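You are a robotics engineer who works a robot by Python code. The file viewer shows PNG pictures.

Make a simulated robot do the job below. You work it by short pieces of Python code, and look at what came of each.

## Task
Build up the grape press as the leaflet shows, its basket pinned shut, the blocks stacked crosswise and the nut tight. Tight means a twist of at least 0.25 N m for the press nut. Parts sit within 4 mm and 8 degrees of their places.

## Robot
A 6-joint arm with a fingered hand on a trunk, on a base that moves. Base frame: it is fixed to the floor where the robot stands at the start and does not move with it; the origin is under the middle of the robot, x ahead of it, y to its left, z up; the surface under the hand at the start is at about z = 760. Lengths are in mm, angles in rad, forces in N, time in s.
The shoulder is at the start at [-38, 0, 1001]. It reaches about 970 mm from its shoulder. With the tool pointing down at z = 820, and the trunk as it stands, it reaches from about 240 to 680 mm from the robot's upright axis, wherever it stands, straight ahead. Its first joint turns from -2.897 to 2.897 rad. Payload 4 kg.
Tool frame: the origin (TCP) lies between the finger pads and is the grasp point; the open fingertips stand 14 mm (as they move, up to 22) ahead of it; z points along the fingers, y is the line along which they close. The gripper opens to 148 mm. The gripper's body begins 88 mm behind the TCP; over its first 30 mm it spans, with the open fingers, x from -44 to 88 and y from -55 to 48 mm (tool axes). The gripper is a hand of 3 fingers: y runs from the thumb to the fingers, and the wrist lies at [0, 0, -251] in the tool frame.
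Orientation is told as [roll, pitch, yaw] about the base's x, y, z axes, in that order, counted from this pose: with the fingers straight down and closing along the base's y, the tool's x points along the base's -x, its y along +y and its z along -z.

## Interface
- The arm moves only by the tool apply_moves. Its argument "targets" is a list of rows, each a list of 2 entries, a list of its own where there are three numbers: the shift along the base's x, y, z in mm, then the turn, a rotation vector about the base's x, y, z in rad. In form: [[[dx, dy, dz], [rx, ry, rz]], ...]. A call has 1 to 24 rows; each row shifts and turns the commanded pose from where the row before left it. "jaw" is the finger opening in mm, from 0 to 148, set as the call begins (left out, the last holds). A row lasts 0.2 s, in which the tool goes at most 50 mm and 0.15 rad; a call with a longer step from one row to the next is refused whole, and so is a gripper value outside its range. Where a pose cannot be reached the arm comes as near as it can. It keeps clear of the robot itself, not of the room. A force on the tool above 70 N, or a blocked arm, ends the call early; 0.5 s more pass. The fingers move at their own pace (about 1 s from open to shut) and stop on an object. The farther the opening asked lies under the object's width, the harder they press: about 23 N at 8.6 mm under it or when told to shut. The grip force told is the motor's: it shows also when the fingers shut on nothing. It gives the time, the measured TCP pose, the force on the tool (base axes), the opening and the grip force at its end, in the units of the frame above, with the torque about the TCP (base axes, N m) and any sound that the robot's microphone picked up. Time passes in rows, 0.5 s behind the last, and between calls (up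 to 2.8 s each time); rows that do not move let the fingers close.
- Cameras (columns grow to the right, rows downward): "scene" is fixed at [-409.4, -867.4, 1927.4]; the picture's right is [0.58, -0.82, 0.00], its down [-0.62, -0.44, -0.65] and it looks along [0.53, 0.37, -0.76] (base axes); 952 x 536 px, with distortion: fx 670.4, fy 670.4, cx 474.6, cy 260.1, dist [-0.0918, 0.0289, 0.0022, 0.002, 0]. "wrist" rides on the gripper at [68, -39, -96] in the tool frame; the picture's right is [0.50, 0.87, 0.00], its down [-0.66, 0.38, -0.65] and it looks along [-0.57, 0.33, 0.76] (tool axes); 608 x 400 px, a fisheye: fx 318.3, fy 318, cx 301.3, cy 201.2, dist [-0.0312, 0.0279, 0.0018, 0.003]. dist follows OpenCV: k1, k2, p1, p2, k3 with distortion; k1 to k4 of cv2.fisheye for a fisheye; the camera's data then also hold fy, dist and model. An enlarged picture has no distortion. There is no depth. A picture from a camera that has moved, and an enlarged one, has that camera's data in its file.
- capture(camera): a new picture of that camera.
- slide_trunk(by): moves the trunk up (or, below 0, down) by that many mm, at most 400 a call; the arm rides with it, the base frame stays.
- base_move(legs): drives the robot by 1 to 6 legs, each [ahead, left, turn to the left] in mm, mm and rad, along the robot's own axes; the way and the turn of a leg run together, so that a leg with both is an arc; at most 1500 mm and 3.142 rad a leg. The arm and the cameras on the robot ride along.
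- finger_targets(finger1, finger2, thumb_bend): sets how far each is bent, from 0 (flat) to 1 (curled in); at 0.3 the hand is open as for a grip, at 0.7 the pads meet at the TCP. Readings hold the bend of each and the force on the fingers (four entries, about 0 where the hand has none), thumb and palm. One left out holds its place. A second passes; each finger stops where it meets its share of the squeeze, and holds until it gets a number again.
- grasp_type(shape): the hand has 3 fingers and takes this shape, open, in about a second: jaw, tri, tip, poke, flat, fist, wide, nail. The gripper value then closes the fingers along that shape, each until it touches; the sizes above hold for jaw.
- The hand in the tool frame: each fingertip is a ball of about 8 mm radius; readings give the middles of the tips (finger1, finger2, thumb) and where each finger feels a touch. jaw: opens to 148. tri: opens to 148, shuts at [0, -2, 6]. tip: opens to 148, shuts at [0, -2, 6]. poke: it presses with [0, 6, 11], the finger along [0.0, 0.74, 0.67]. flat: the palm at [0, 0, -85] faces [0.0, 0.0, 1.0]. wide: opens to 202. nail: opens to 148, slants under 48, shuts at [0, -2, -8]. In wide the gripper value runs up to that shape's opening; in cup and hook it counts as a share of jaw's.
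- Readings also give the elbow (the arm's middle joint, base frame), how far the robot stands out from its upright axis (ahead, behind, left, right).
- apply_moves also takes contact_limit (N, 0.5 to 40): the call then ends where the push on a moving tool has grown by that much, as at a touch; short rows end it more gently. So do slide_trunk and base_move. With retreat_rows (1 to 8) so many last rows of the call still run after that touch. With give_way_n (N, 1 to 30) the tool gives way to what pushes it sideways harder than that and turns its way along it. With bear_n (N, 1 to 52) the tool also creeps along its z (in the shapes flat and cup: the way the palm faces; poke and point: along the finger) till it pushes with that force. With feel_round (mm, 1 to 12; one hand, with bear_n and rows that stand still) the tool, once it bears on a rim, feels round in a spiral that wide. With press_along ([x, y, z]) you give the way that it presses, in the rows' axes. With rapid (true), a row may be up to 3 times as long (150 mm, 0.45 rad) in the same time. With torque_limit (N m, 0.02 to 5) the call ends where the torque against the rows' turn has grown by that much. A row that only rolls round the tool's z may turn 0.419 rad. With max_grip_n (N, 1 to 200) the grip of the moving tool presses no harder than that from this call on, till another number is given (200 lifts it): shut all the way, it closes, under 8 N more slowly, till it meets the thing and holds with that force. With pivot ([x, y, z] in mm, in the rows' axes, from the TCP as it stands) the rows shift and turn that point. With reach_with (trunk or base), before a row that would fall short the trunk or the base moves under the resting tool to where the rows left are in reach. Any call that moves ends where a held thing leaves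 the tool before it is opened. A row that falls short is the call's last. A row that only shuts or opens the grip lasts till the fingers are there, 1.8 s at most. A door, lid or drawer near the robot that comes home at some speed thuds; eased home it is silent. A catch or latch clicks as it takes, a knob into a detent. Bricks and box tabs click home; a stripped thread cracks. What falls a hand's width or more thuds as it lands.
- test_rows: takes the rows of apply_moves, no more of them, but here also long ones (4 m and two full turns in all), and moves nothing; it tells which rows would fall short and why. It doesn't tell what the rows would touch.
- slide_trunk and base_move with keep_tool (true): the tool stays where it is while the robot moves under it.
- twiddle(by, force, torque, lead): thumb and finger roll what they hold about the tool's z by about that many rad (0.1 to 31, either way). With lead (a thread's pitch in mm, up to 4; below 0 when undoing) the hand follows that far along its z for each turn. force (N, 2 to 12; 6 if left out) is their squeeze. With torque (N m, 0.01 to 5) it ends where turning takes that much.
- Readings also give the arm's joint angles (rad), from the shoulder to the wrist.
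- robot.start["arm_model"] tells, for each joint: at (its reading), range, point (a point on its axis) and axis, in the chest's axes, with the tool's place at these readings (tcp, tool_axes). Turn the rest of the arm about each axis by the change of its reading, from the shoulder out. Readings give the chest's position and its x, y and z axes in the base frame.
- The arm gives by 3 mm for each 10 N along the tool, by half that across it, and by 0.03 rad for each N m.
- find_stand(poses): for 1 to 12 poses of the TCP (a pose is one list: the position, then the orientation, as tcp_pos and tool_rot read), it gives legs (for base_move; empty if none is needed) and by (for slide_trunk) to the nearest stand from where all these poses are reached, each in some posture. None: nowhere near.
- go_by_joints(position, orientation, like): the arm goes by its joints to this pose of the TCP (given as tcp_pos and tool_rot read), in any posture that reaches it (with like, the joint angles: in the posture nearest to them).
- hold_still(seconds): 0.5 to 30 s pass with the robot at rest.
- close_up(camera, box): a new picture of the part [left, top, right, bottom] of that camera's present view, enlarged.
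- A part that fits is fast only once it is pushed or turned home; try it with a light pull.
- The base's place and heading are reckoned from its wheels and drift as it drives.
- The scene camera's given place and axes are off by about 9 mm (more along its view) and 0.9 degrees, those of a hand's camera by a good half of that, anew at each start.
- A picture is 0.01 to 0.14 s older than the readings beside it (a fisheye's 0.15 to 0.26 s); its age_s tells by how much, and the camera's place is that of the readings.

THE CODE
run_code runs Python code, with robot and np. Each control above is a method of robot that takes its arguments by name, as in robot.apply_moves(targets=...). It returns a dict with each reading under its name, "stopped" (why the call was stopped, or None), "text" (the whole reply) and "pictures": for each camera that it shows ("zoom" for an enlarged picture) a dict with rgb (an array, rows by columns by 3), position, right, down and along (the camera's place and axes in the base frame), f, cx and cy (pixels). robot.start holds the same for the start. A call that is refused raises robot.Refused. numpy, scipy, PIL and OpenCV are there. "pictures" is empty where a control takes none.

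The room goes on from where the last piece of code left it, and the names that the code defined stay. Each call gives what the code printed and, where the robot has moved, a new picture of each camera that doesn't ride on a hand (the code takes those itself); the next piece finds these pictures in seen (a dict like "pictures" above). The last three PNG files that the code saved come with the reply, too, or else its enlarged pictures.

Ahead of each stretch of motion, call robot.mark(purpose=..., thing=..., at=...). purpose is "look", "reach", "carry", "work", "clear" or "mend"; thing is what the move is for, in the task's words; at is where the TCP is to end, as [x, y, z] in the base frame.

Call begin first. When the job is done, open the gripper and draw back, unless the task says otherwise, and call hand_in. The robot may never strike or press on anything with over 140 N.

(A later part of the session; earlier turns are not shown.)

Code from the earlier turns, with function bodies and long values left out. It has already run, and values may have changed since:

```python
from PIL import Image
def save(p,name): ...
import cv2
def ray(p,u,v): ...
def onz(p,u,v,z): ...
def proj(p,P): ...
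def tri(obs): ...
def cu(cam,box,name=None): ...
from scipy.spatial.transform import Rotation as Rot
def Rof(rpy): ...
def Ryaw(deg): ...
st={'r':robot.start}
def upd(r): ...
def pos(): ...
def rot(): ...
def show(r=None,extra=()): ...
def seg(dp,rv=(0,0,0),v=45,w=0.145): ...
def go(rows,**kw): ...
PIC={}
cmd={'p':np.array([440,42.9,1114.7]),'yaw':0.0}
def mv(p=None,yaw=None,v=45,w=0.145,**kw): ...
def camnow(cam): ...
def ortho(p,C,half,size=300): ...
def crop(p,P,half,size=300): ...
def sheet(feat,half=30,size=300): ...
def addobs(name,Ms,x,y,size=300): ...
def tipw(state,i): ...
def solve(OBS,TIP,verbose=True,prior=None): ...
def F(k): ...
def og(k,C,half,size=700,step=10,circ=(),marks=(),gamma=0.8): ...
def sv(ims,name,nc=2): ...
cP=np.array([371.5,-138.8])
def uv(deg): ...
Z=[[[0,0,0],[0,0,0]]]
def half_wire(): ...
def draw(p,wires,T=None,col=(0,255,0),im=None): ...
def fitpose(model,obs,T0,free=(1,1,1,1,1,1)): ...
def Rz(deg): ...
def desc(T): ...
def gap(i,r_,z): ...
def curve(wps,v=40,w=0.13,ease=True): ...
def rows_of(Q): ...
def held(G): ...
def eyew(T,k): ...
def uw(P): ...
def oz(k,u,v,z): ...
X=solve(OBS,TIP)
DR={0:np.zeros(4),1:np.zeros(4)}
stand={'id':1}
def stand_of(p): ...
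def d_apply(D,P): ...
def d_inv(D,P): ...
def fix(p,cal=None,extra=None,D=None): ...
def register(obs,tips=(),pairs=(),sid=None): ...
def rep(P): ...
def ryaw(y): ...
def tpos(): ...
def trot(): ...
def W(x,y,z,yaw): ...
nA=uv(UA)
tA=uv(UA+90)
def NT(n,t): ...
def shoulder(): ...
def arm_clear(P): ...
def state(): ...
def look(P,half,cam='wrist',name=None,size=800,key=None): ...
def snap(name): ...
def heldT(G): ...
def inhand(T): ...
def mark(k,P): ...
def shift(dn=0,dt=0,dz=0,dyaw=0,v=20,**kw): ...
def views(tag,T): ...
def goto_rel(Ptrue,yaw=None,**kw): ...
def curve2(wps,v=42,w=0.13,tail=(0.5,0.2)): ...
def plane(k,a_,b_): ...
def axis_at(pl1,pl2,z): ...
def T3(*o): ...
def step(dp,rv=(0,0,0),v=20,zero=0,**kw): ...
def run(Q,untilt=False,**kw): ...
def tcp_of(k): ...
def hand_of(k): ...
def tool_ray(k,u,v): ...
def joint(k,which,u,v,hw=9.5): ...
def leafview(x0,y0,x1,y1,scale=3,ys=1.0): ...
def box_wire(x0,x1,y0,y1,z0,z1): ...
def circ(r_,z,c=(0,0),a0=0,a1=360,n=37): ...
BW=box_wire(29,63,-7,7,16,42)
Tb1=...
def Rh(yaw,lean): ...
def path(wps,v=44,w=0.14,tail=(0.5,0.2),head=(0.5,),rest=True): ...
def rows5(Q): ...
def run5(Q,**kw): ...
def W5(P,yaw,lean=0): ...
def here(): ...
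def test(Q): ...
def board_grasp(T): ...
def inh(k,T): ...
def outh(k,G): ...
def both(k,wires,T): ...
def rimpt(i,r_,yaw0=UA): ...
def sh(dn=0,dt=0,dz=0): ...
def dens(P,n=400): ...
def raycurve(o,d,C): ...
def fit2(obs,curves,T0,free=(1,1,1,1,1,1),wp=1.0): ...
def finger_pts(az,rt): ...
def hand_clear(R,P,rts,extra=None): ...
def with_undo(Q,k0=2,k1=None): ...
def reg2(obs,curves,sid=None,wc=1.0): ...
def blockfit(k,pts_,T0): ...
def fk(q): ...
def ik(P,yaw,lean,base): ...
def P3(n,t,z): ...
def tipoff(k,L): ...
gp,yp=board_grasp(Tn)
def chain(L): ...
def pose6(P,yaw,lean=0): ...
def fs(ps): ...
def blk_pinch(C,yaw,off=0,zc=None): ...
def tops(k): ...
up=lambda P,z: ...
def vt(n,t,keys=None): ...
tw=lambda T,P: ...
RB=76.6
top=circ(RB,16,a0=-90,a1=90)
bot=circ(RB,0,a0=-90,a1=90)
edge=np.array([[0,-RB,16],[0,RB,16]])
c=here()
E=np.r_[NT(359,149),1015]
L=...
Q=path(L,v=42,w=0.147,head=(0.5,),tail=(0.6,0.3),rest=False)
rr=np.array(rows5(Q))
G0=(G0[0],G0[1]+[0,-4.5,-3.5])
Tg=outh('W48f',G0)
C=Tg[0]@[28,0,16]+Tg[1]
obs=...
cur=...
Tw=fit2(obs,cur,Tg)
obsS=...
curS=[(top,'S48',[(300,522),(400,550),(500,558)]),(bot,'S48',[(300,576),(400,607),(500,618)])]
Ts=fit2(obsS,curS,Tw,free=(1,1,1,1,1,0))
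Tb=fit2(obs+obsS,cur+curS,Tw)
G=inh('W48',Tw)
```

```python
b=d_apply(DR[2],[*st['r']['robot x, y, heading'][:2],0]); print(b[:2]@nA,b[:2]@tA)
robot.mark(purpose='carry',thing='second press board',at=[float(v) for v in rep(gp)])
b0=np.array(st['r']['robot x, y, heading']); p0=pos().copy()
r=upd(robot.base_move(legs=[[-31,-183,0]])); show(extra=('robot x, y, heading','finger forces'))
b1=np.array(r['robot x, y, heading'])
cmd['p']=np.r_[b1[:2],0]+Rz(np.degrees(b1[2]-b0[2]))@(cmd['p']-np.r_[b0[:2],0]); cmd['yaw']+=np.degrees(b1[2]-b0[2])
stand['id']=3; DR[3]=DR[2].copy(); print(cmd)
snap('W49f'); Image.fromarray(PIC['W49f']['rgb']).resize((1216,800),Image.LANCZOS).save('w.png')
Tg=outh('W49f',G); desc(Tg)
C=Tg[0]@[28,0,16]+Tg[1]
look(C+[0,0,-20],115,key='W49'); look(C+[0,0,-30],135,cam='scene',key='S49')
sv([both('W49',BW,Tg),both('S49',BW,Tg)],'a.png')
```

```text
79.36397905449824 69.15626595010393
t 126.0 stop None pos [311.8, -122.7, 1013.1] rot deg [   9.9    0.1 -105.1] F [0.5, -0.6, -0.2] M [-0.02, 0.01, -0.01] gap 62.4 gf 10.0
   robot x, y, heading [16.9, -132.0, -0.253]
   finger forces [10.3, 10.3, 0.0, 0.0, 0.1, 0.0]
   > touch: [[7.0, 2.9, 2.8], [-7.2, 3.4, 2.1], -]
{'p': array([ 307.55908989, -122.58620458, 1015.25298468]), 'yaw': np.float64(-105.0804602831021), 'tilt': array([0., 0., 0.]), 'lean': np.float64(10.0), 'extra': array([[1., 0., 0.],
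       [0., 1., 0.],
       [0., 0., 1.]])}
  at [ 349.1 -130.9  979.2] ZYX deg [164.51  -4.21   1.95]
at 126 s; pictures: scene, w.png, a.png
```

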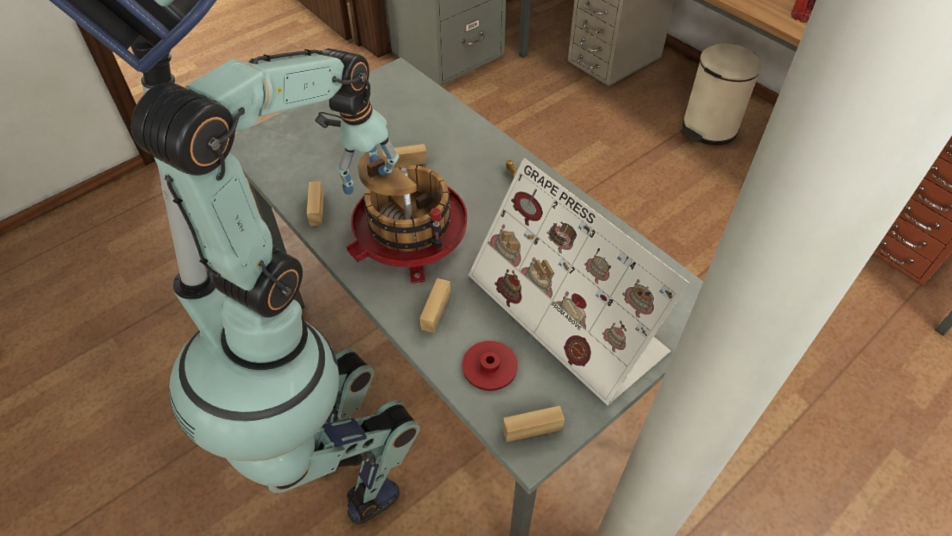

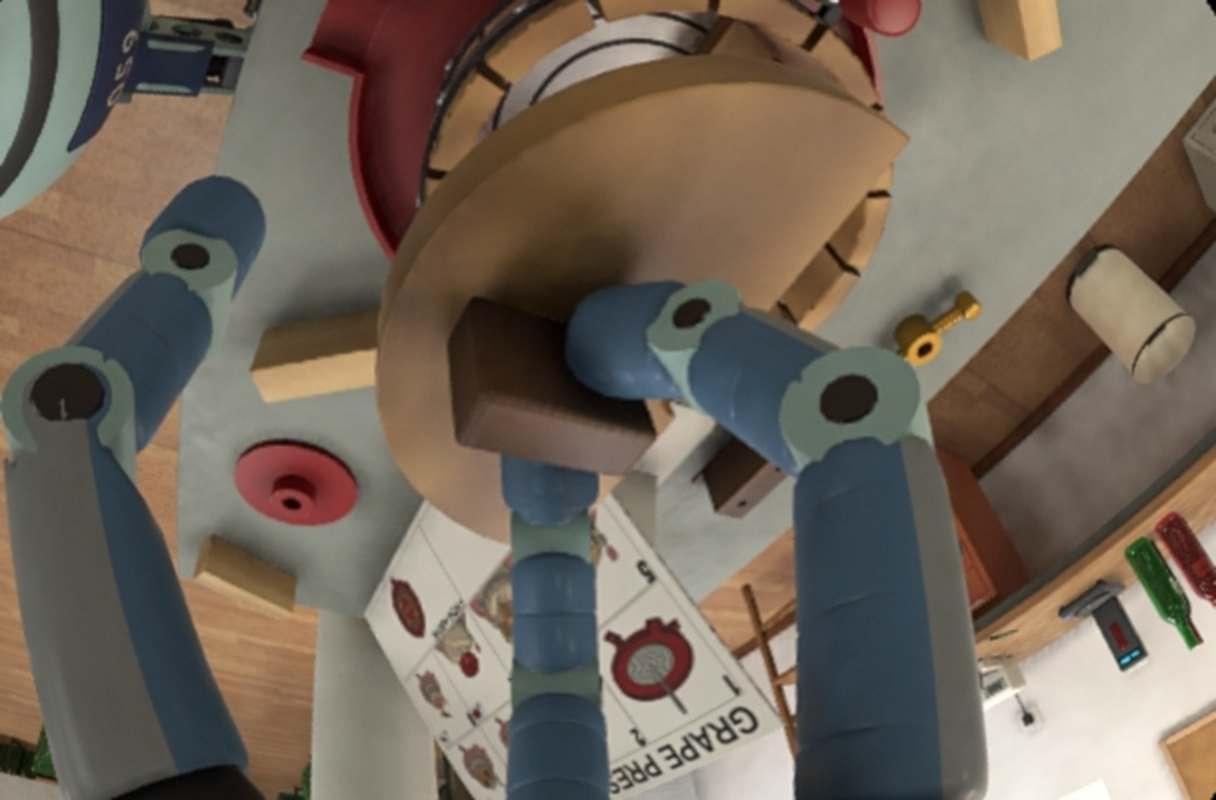

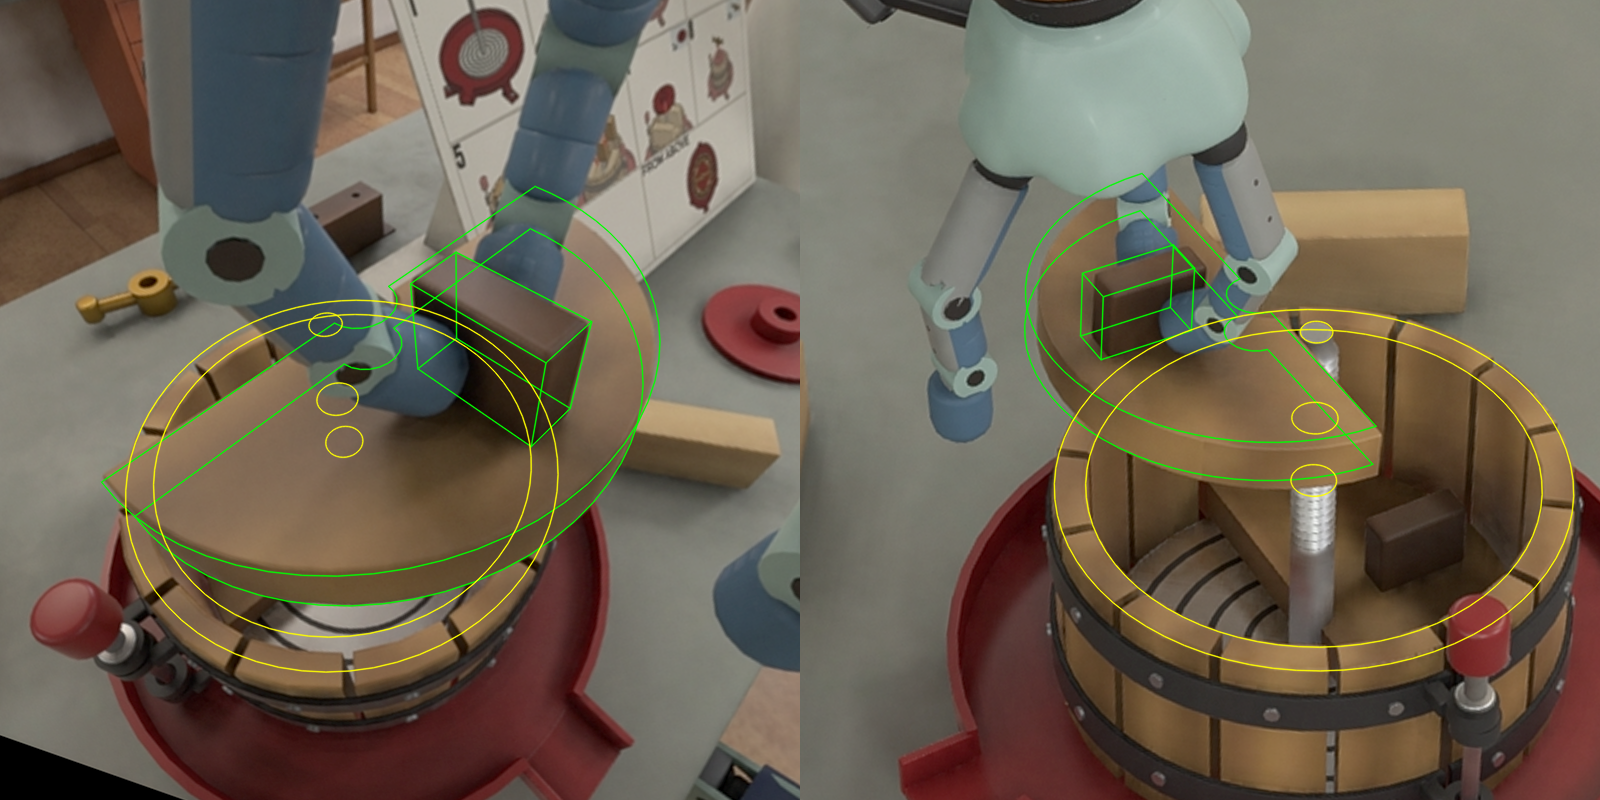

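```python
r=robot.capture(camera='wrist'); print({k:r[k] for k in r if k in('tcp_pos','tool_rot','robot x, y, heading','time')}, r['pictures']['wrist'].get('age_s'))
look(np.r_[cP,905],115,key='W50',size=1100); print(hand_of('W50')[1],hand_of('W49')[1],tpos(),here())
im=draw(PIC['W50'],[np.array([rimpt(i,79.7),rimpt(i,92.5)]) for i in range(14)],None)
for i in range(14):
    c=proj(F('W50'),rimpt(i,100))[0]; cv2.putText(im,str(i),(int(c[0]),int(c[1])),0,0.6,(255,255,0),1)
sv([im],'a.png',1)
look(X['nut'],40,key='W50n',size=500); look(X['plate'],70,key='W50p',size=500)
sv([mark('W50n',X['nut']),mark('W50p',X['plate'])],'b.png')
```

```text
{} 0.212
[ 309.44213023 -119.3994036  1013.72086703] [ 309.44213023 -119.3994036  1013.72086703] [ 309.38554244 -118.22073759 1012.84701532] [ 305.14643219 -118.05277257 1015.        ]
at 126 s; pictures: a.png, b.png
```

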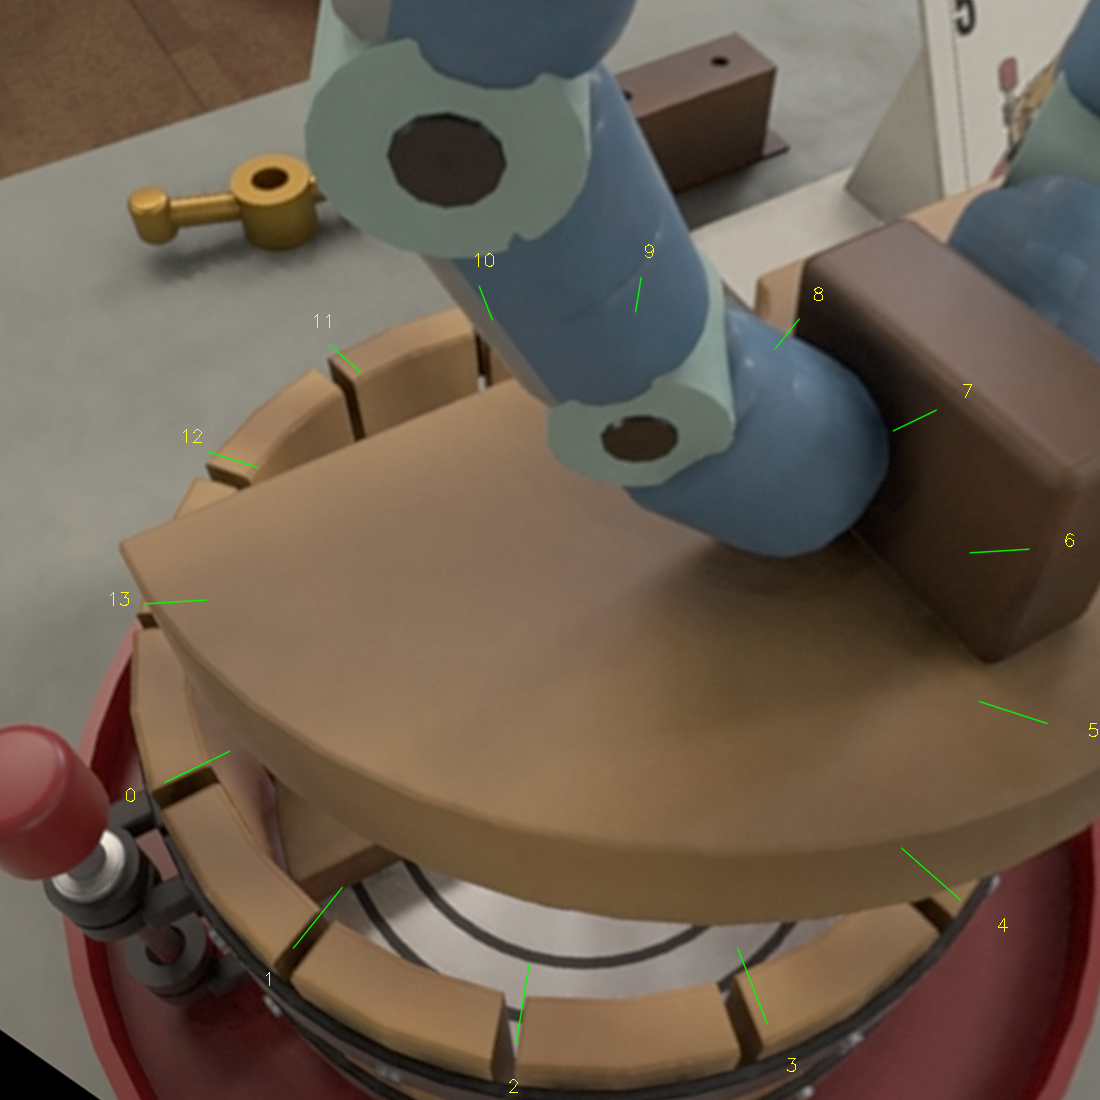

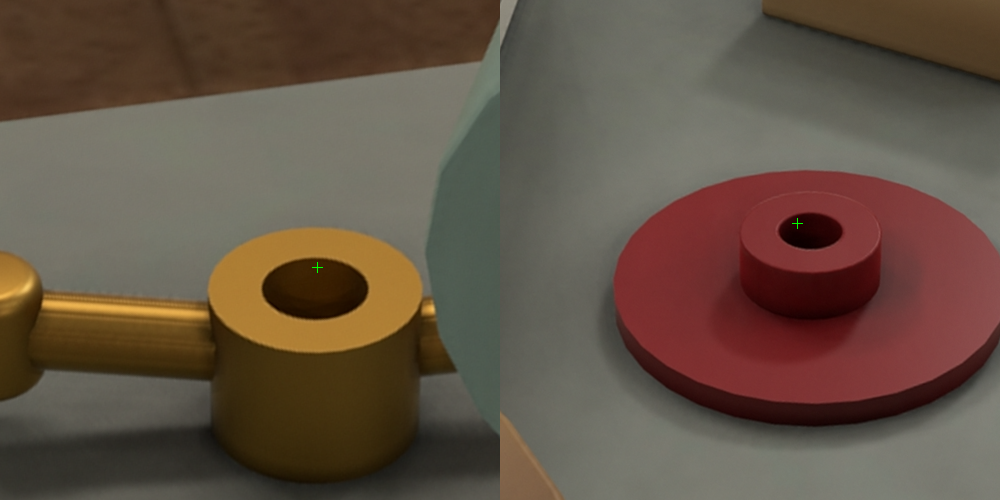

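```python
RI,RO=80.3,92.3
obs=[(rimpt(0,RI),'W50',215,773),(rimpt(0,RO),'W50',160,800),(rimpt(1,RI),'W50',326,918),(rimpt(1,RO),'W50',283,968),(rimpt(2,RI),'W50',514,996),(rimpt(3,RI),'W50',727,981),(rimpt(11,RO),'W50',322,364),(rimpt(11,RI),'W50',343,392),(rimpt(12,RO),'W50',202,473),
     ('nut','W50n',315,289),('plate','W50p',311,231)]
reg2(obs,[])
Tg=outh('W50',G); desc(Tg); print(uw(Tg[1]))
im=draw(PIC['W50'],[np.array([rimpt(i,RI),rimpt(i,RO)]) for i in range(14)],None,im=both('W50',BW,Tg))
C=Tg[0]@[20,0,10]+Tg[1]
look(C,100,cam='scene',key='S50',size=1100)
sv([im,both('S50',BW,Tg)],'a.png')
```

```text
drift [-2.32 -0.66  1.36 -0.51] pts [0.4 1.3 0.5 0.9 0.5 0.3 0.8 2.4 0.8 1.3 1.7] curves []
  at [ 350.8 -135.1  980.8] ZYX deg [164.73  -4.21   1.95]
[-20.92718044  -1.93400225]
at 126 s; pictures: none, as the robot has not moved
```

View /tmp/a.png

```text
The path /tmp/a.png does not exist. Please provide a valid path.
```

```python
import os; print(os.getcwd())
Image.open('a.png').resize((1760,880),Image.LANCZOS).save('b.png')
```

```text
/workdir/runs/start0
at 126 s; pictures: b.png
```

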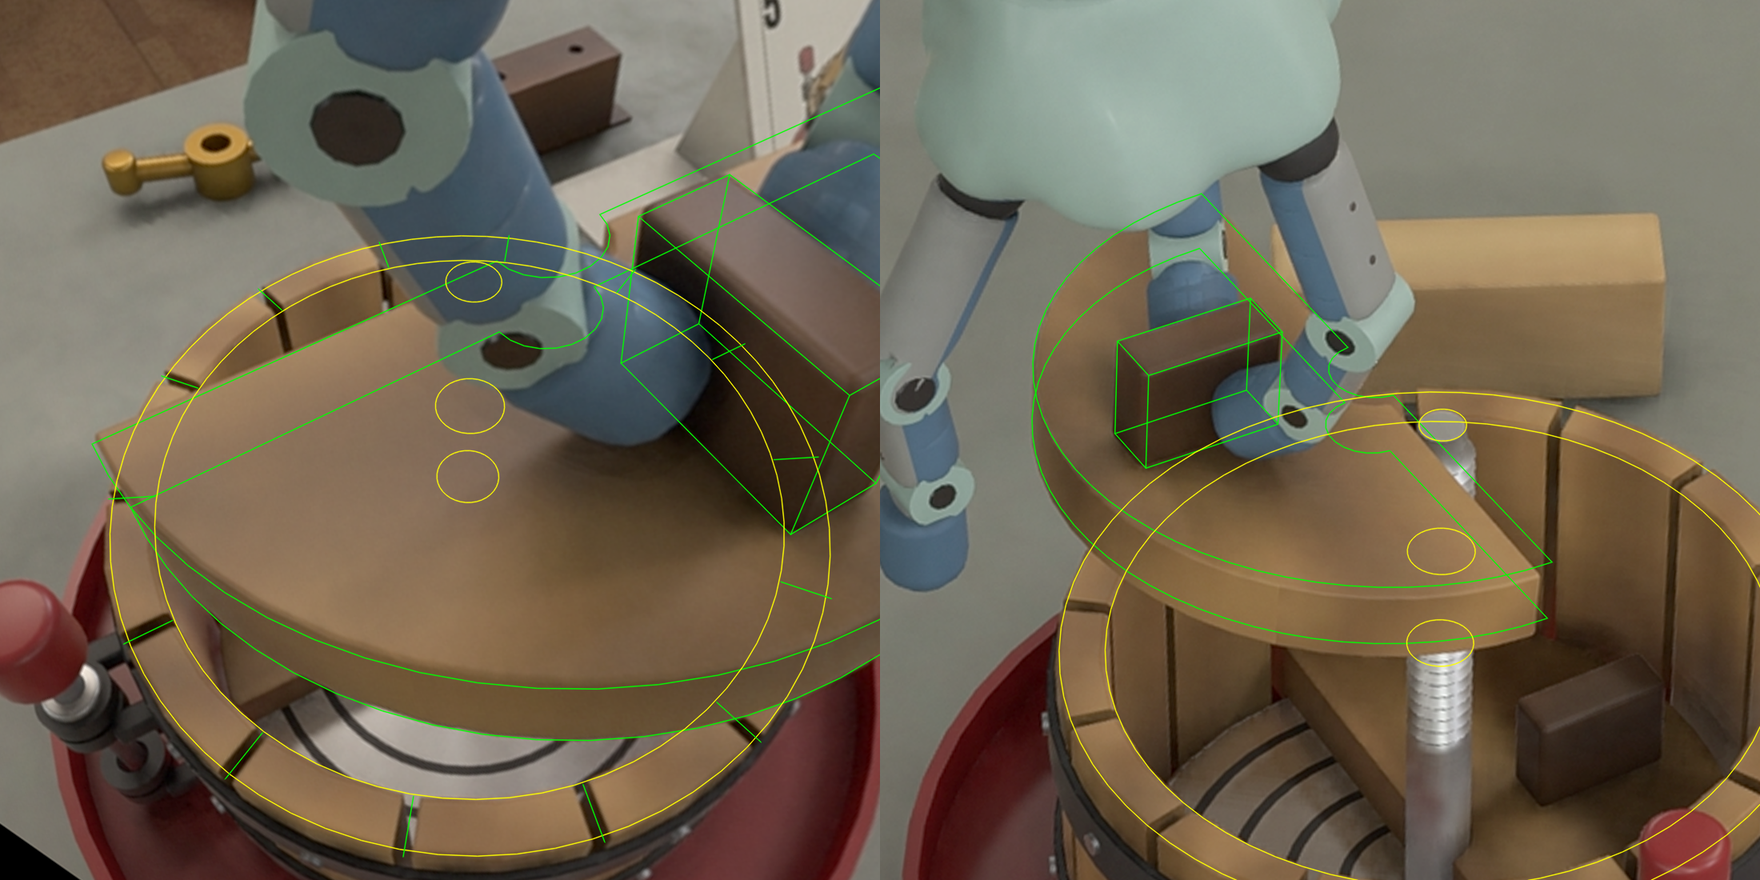

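```python
im=PIC['S50']['rgb']; Image.fromarray(np.clip(255*(im/255.)**0.75,0,255).astype(np.uint8)).save('c.png')
```

```text
at 126 s; pictures: c.png
```

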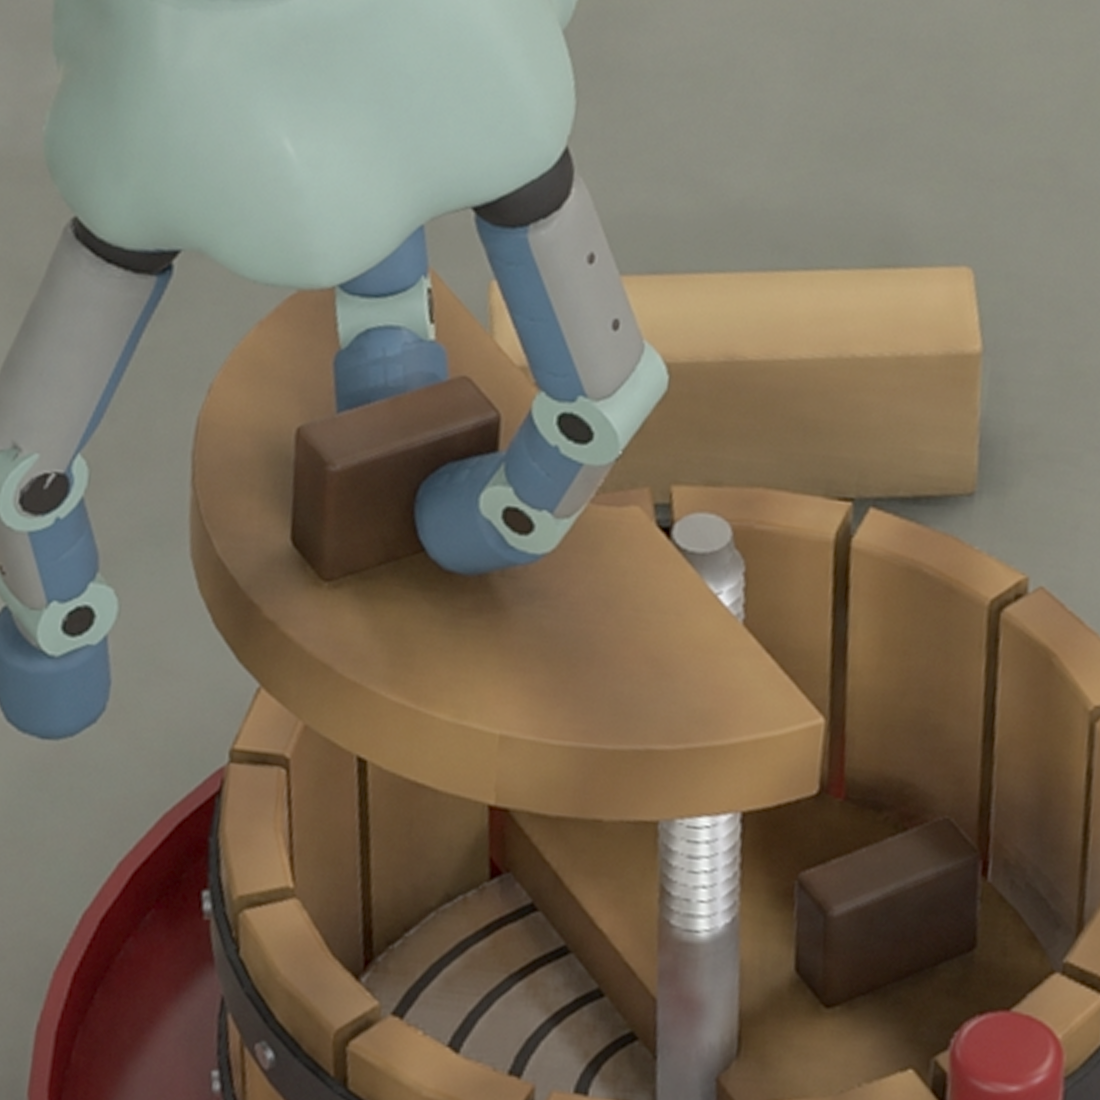

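```python
obs=[([0,-RB,16],'W50',120,545),([63,-7,16],'W50',990,661),([29,-7,42],'W50',803,262),([29,7,42],'W50',908,217),([63,-7,42],'W50',1063,480)]
cur=[(top,'W50',[(200,680),(330,765),(500,825),(700,855),(900,840)]),(bot,'W50',[(500,900),(700,925),(900,903)]),(edge,'W50',[(300,467),(500,384)])]
obsS=[([0,RB,16],'S50',825,719),([0,RB,0],'S50',818,793),([0,10,16],'S50',640,506),([63,7,16],'S50',327,583),([63,-7,16],'S50',291,540),([63,7,42],'S50',332,466),([63,-7,42],'S50',296,428),([29,-7,42],'S50',467,374),([29,7,42],'S50',501,413)]
curS=[(top,'S50',[(400,706),(500,735),(650,748),(222,370),(270,310)]),(bot,'S50',[(300,722),(400,775),(500,806),(650,821)]),(edge,'S50',[(730,612),(480,326)])]
Tb=fit2(obs+obsS,cur+curS,Tg); desc(Tb); print(uw(Tb[1]))
G=inh('W50',Tb); print(G[1], Rot.from_matrix(G[0]).as_euler('ZYX',degrees=True), G[0]@[40,0,33]+G[1])
Rt,Pt=hand_of('W50'); print(Pt, Rot.from_matrix(Rt@Rof([0,0,0]).T).as_euler('xyz',degrees=True))
for ln in (12,13,14,15):
    R=Rh(-106.5,ln); P=np.r_[cP+NT(-2,0),816]-R@G[1]; print(ln,P.round(1),Rot.from_matrix(R@G[0]).as_euler('ZYX',degrees=True).round(1),hand_clear(R,P,(14,14,73)),hand_clear(R,P,(25,25,73))['f1'])
```

```text
pts [0.4 1.3 1.1 1.3 0.8 1.1 0.2 0.1 0.5 0.6 0.8 0.6 0.8 1.7] curves [-1.3 -0.5  0.  -0.1  0.  -0.6  0.1  0.5  0.1  0.2 -1.5 -0.9  0.1  1.1  0.2 -1.2 -1.  -0.9 -0.6 -0.2 -0.4]
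  at [ 349.3 -134.8  979. ] ZYX deg [163.51  -5.99   0.4 ]
[-22.49453387  -2.11067331]
[-0.4099964  32.95277668 42.52194972] [ -89.18479517   15.78325604 -179.32914602] [ 0.4029566   3.45164302 -0.11920491]
[ 311.12604855 -123.75951174 1015.32961303] [   9.79262337    0.135109   -105.71202552]
12 [ 330.3 -126.2  850.7] [162.7  -3.8   0.5] {'f1': {'wall': 21, 'sp': 21}, 'f2': {'wall': 22, 'sp': 20}, 'th': {'wall': 8, 'tray': 5}, 'palm': {'sp': 6}, 'cam': {}} {'wall': 18, 'sp': 20}
13 [ 329.7 -126.   850. ] [162.7  -2.8   0.5] {'f1': {'wall': 20, 'sp': 21}, 'f2': {'wall': 21, 'sp': 21}, 'th': {'wall': 9, 'tray': 4}, 'palm': {'sp': 8}, 'cam': {}} {'wall': 17, 'sp': 21}
14 [ 329.2 -125.9  849.3] [162.7  -1.8   0.5] {'f1': {'wall': 19, 'sp': 22}, 'f2': {'wall': 20, 'sp': 21}, 'th': {'wall': 10, 'tray': 4}, 'palm': {'sp': 10}, 'cam': {}} {'wall': 17, 'sp': 21}
15 [ 328.6 -125.7  848.5] [162.7  -0.8   0.5] {'f1': {'wall': 18, 'sp': 22}, 'f2': {'wall': 18, 'sp': 22}, 'th': {'wall': 11, 'tray': 3}, 'palm': {'wall': 24, 'sp': 13}, 'cam': {}} {'wall': 16, 'sp': 22}
at 126 s; pictures: none, as the robot has not moved
```

```python
def goal(k,G,P,yaw,lean):
    """commanded pose that brings the held thing's origin to P, judged from picture k"""
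    Rt,Pt=hand_of(k); yh=Rot.from_matrix(Rt@Rof([0,0,0]).T).as_euler('xyz',degrees=True)
    dy=(yaw-yh[2]+180)%360-180; dl=lean-yh[0]
    Rn=Rz(dy)@Rt@Rot.from_euler('x',-dl,degrees=True).as_matrix()
    d=Rz(-DR[stand['id']][3])@(np.array(P)-Rn@G[1]-Pt)
    return np.array([*(cmd['p']+d),cmd['yaw']+dy,cmd['lean']+dl])
e=goal('W50',G,np.r_[cP+NT(-5,0),906],-106.0,14); s0=np.array([*cmd['p'],cmd['yaw'],cmd['lean']]); print(s0,e)
m=s0+(e-s0)*np.array([0.6,0.6,0.5,0.8,0.8])
Q=path([m,e],v=20,w=0.04,head=(0.5,),tail=(0.6,0.3)); print(len(Q)); test(Q)
robot.mark(purpose='carry',thing='second press board',at=[float(v) for v in rep([329.2,-125.9,849.3])])
r=run5(Q); show(extra=('finger forces',))
snap('W51f'); Tg=outh('W51f',G); desc(Tg); print(uw(Tg[1]))
look(np.r_[cP+NT(-25,0),905],105,key='W51',size=1000); look(np.r_[cP+NT(-15,0),905],105,cam='scene',key='S51',size=1000)
gaps=[np.array([rimpt(i,RI),rimpt(i,RO)]) for i in range(14)]
sv([draw(PIC['W51'],gaps,None,im=both('W51',BW,Tg))],'a.png',1); sv([both('S51',BW,Tg)],'b.png',1)
```

```text
[ 307.55908989 -122.58620458 1015.25298468 -105.08046028   10.        ] [ 322.5974354  -124.18763811  939.2106323  -105.36843476   14.20737663]
8
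every row is in reach
t 127.9 stop None pos [326.4, -125.1, 937.1] rot deg [  13.8    0.3 -105.4] F [0.3, 0.0, -1.1] M [0.03, 0.06, 0.03] gap 62.4 gf 10.2
   finger forces [10.3, 10.3, 0.0, 0.1, 0.0, 0.0]
   > touch: [[7.1, 3.1, 2.0], [-7.3, 2.9, 2.4], -]
   > joints allow a turn about the tool's z of: [2.443, -3.491]
  at [ 366.2 -137.7  906.1] ZYX deg [163.46  -2.02   0.27]
[-5.42578284 -0.39226296]
at 128 s; pictures: scene, a.png, b.png
```

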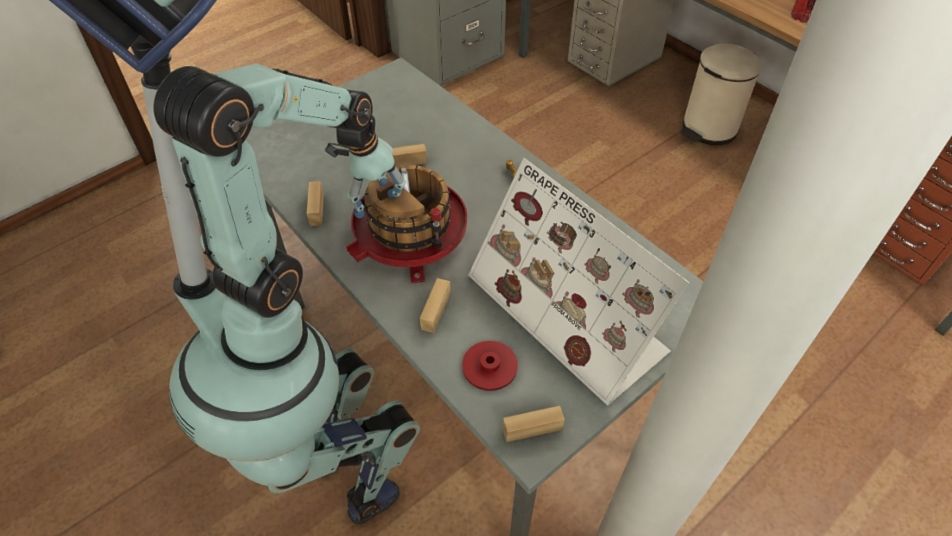

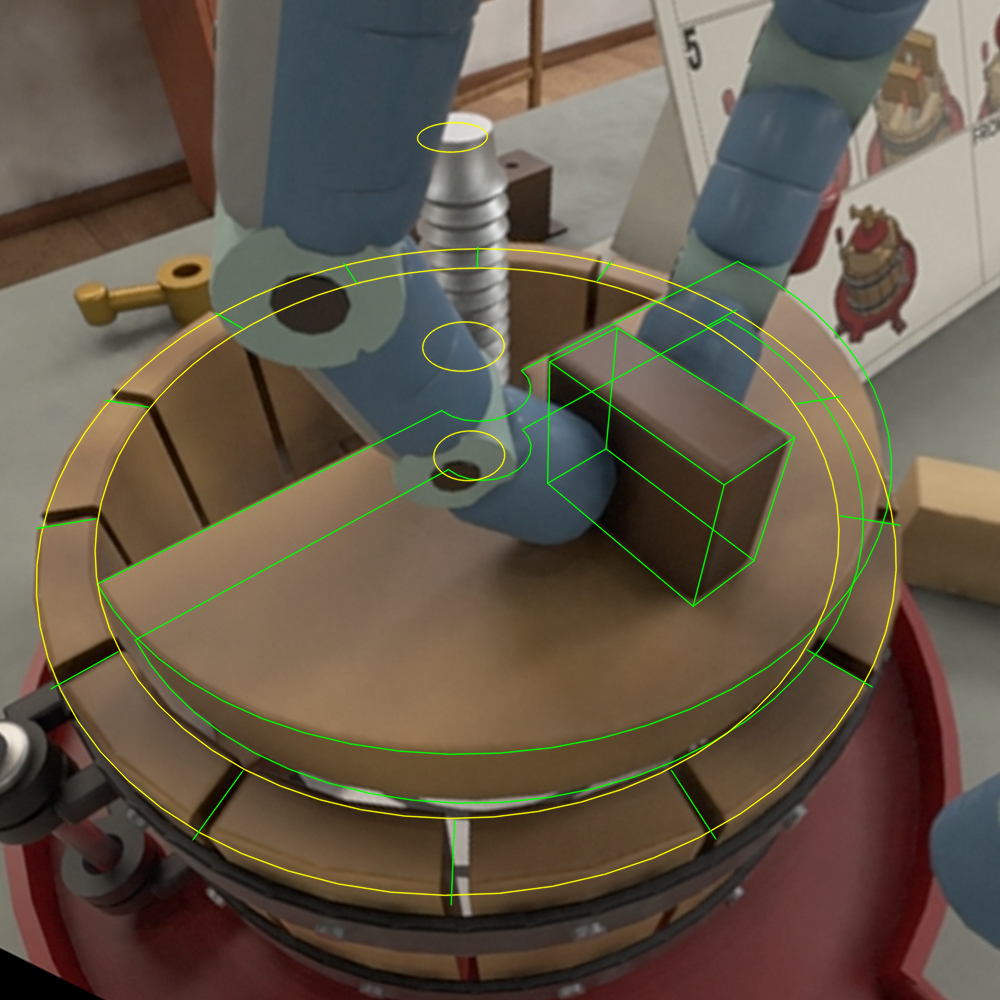

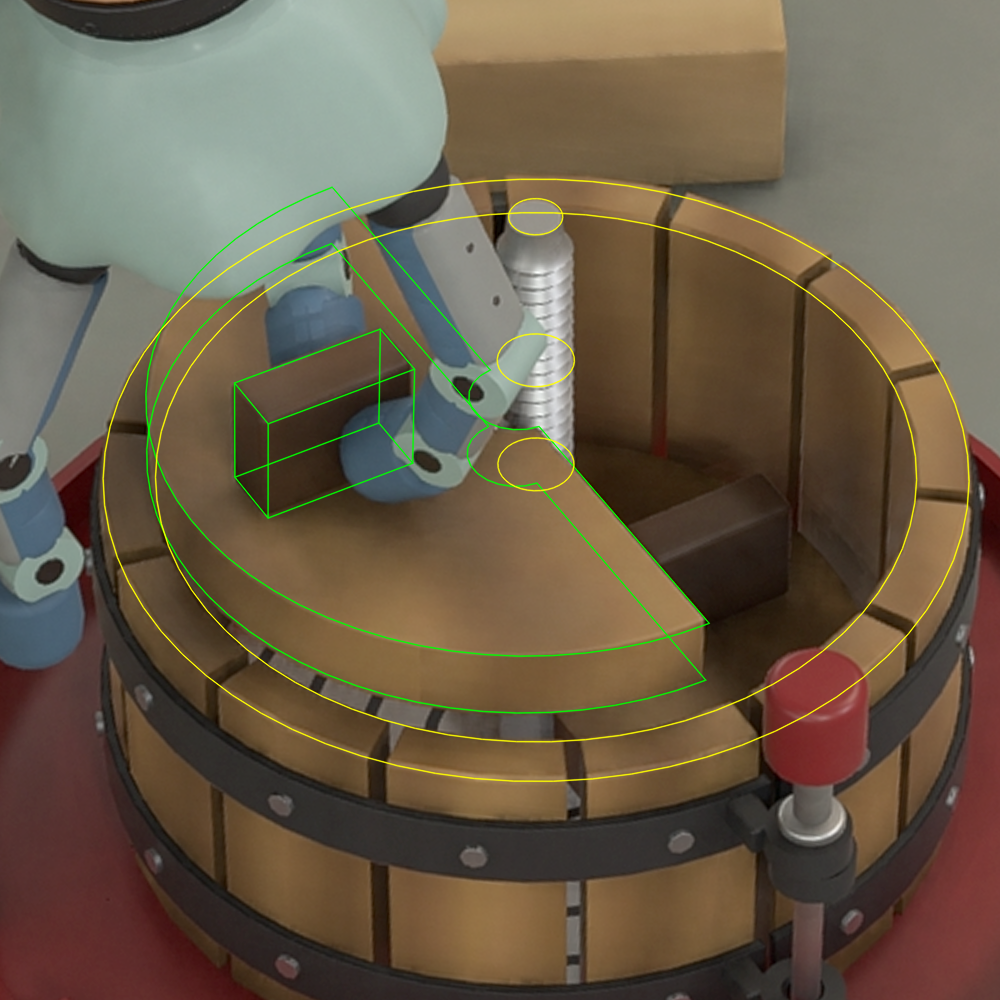

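```python
obs=[(rimpt(0,RI),'W51',117,645),(rimpt(0,RO),'W51',52,678),(rimpt(1,RI),'W51',245,765),(rimpt(2,RI),'W51',457,818),(rimpt(3,RI),'W51',676,765),(rimpt(3,RO),'W51',716,828),(rimpt(4,RI),'W51',815,645),(rimpt(4,RO),'W51',870,678),(rimpt(13,RI),'W51',96,513),(rimpt(13,RO),'W51',42,520),(rimpt(12,RI),'W51',152,400),(rimpt(12,RO),'W51',112,393),(rimpt(8,RO),'W51',602,257),('spt','W51',462,128)]
reg2(obs,[])
Tg=outh('W51',G); desc(Tg); print(uw(Tg[1]))
obs=[([0,-RB,16],'W51',100,583),([63,-7,16],'W51',693,603),([29,-7,42],'W51',549,358),([29,7,42],'W51',617,322)]
cur=[(top,'W51',[(200,687),(330,740),(470,754),(600,738)]),(bot,'W51',[(330,784),(470,803),(600,790)]),(edge,'W51',[(200,531),(380,442)])]
obsS=[([0,RB,16],'S51',703,625),([0,RB,0],'S51',701,680),([0,10,16],'S51',535,427),([63,7,16],'S51',268,517),([63,-7,16],'S51',235,477),([63,7,42],'S51',268,423),([63,-7,42],'S51',235,383),([29,-7,42],'S51',380,329)]
curS=[(top,'S51',[(400,642),(530,655)]),(bot,'S51',[(400,699),(530,712)])]
Tb=fit2(obs+obsS,cur+curS,Tg); desc(Tb); print(uw(Tb[1]))
# the near wall's inner edge as seen here
for x,y in [(150,690),(215,748),(300,787),(400,812),(520,815),(600,797),(720,738),(790,680)]:
    P=oz('W51',x,y,899.2); print(np.round(uw(P),1),round(np.linalg.norm(uw(P)),1),round(np.linalg.norm(P[:2]-Tb[1][:2]),1))
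```

```text
drift [-2.85  0.4   0.61 -0.59] pts [0.6 0.6 0.4 1.  0.7 0.4 1.2 0.6 0.4 0.9 0.6 1.4 2.8 1.2] curves []
  at [ 365.9 -136.6  905.3] ZYX deg [163.38  -2.02   0.27]
[-6.01071296  0.58730526]
pts [0.5 0.3 0.4 0.8 0.8 0.3 0.1 0.8 1.  0.3 0.5 0.6] curves [-0.1 -0.6 -0.6 -0.6 -0.2 -0.3 -0.8  0.3 -0.  -0.3  0.2 -0.2  0.2]
  at [ 365.8 -136.   904.6] ZYX deg [164.1   -3.06  -0.35]
[-6.26611516  1.18473002]
[-11.9  79.6] 80.5 78.7
[-29.   75.4] 80.8 77.6
[-43.7  67.6] 80.5 76.2
[-57.   57.4] 80.9 75.7
[-69.1  43.2] 81.5 75.6
[-74.9  31.6] 81.3 75.1
[-80.4   9.4] 80.9 74.6
[-81.1  -8.4] 81.5 75.4
at 128 s; pictures: none, as the robot has not moved
```

```python
rows=[[sh(2.2,-0.2,-0.5).tolist(),[0,0,-0.005]],[sh(1.7,-0.2,-1.0).tolist(),[0,0,-0.005]]]+[[[0,0,-3.],[0,0,0]]]+[[[0,0,-5.],[0,0,0]]]*12+[[[0,0,-2.],[0,0,0]]]+Z
r=go(rows,contact_limit=4); show(extra=('finger forces',))
if not r['stopped']:
    cmd['p']=cmd['p']+np.sum([q[0] for q in rows],0); cmd['yaw']+=np.degrees(-0.01)
snap('W52f'); Tg=outh('W52f',G); desc(Tg); print(uw(Tg[1]))
look(np.r_[cP+NT(-15,0),855],100,key='W52',size=1000); look(np.r_[cP+NT(-10,0),870],100,cam='scene',key='S52',size=1000)
sv([draw(PIC['W52'],gaps,None,im=both('W52',BW,Tg))],'a.png',1); sv([both('S52',BW,Tg)],'b.png',1)
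```

```text
t 131.5 stop None pos [329.5, -126.1, 870.8] rot deg [  14.    -0.1 -105.8] F [0.2, 1.2, -0.9] M [-0.01, -0.02, 0.0] gap 62.4 gf 10.4
   finger forces [10.2, 10.4, 0.1, 0.0, 0.1, 0.0]
   > touch: [[7.3, 2.8, 1.7], [-7.2, 3.1, 2.2], -]
   > joints allow a turn about the tool's z of: [2.269, -3.665]
  at [ 369.7 -139.1  839.7] ZYX deg [162.76  -1.68   0.56]
[-1.70403587 -0.76462519]
at 131 s; pictures: scene, a.png, b.png
```

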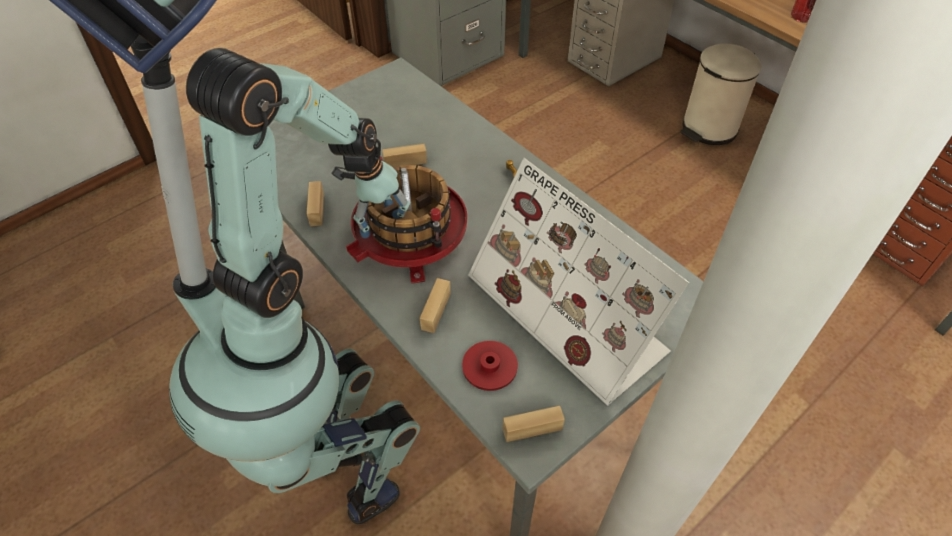

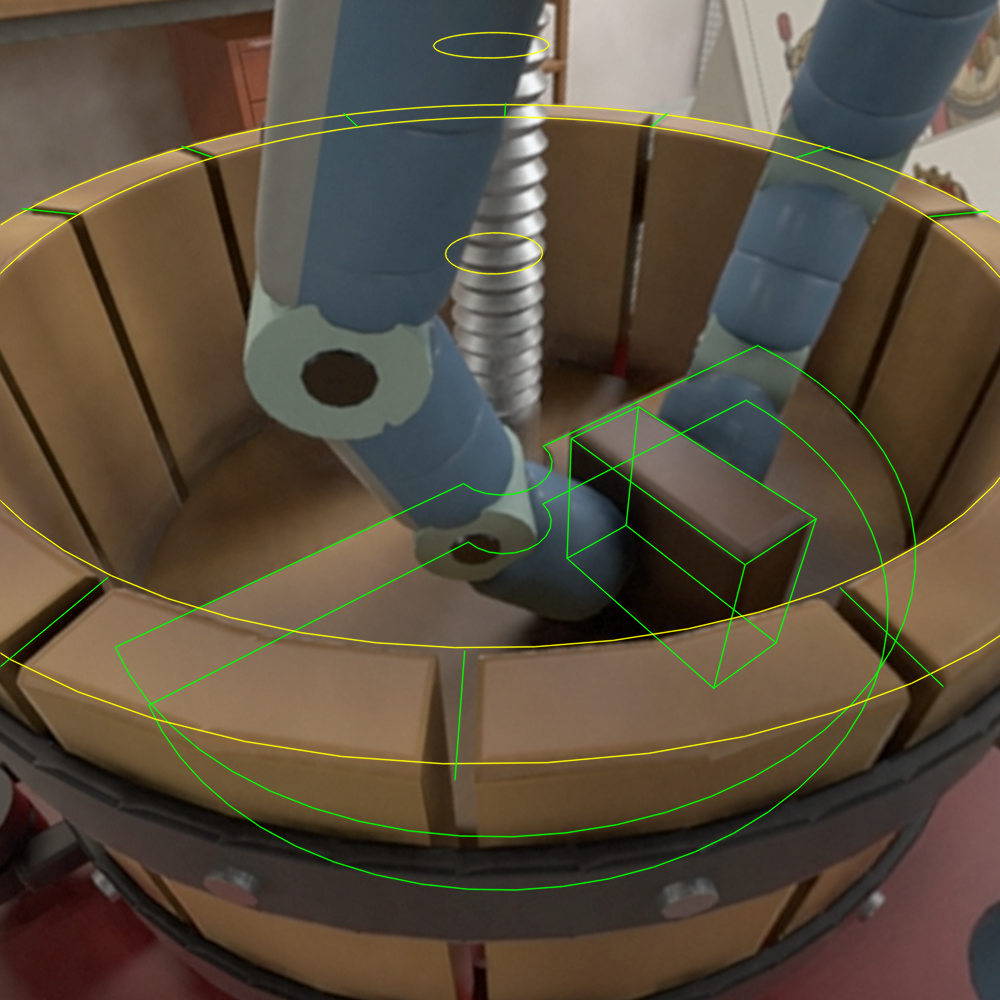

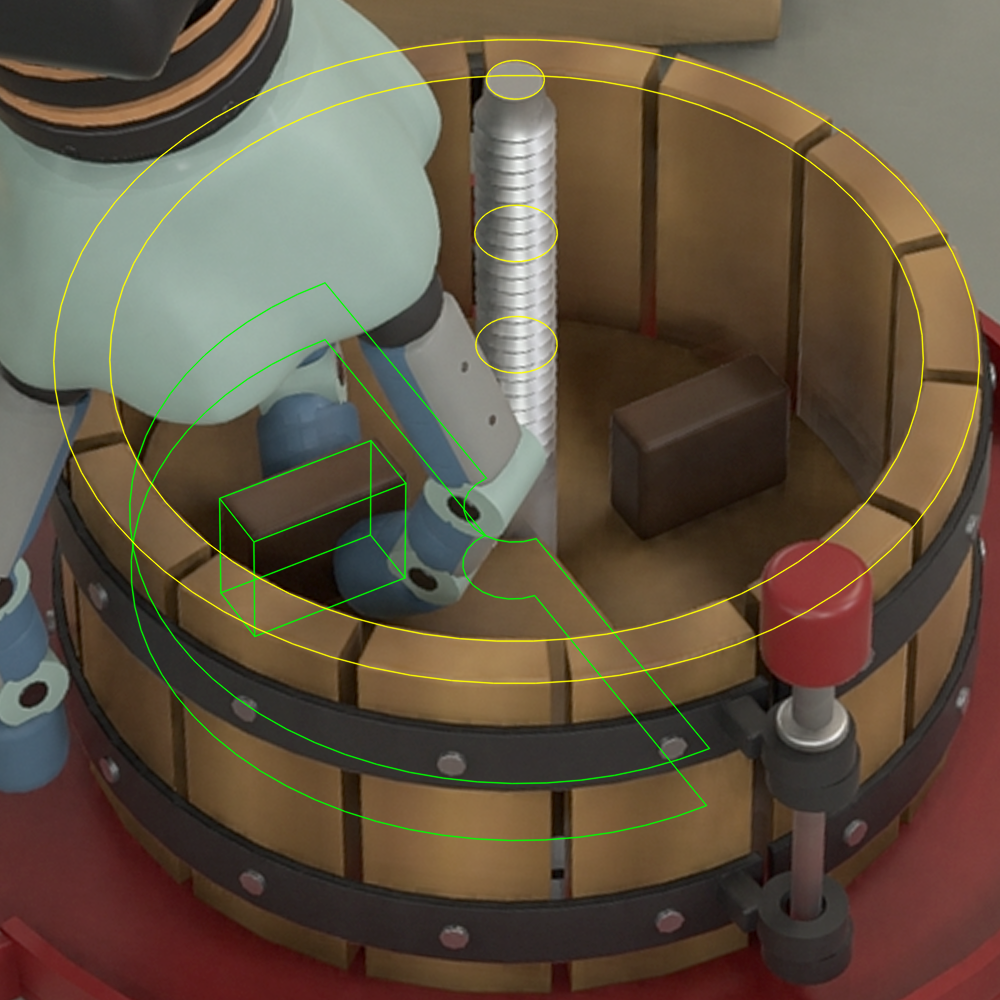

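```python
rows=[[sh(-0.4,0.4,-3).tolist(),[0,0,0]],[sh(-0.2,0.2,-3).tolist(),[0,0,0]]]+[[[0,0,-3.],[0,0,0]]]*5+[[[0,0,-2.],[0,0,0]]]*2+Z
p0=pos().copy(); c0=cmd['p'].copy()
r=go(rows,contact_limit=3); show(extra=('finger forces',))
cmd['p']=c0+np.sum([q[0] for q in rows],0)
if r['stopped']: cmd['p'][2]=c0[2]+pos()[2]-p0[2]
snap('W53f'); Tg=outh('W53f',G); desc(Tg); print(uw(Tg[1]))
look(np.r_[cP+NT(-15,0),845],100,key='W53',size=1000); look(np.r_[cP+NT(-10,0),860],100,cam='scene',key='S53',size=1000)
sv([draw(PIC['W53'],gaps,None,im=both('W53',BW,Tg))],'a.png',1); sv([both('S53',BW,Tg)],'b.png',1)
```

```text
t 133.1 stop stopped in row 5: the force on the tool changed by as much as was asked; the commanded pose now lies on the row's line, as far along as the tool got pos [328.6, -126.0, 862.3] rot deg [  14.2    0.1 -105.8] F [-0.6, 0.4, -1.1] M [0.01, -0.02, -0.04] gap 62.1 gf 11.1
   finger forces [10.9, 10.9, 0.1, 0.0, 0.1, 0.0]
   > touch: [[7.1, 3.5, 1.5], [-7.0, 1.7, 2.0], -]
   > joints allow a turn about the tool's z of: [2.269, -3.665]
   > stopped in row 5: the force on the tool changed by as much as was asked; the commanded pose now lies on the row's line, as far along as the tool got
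  at [ 368.6 -136.6  830.2] ZYX deg [162.8   -1.54   0.56]
[-3.38248705  1.3374378 ]
at 133 s; pictures: scene, a.png, b.png
```

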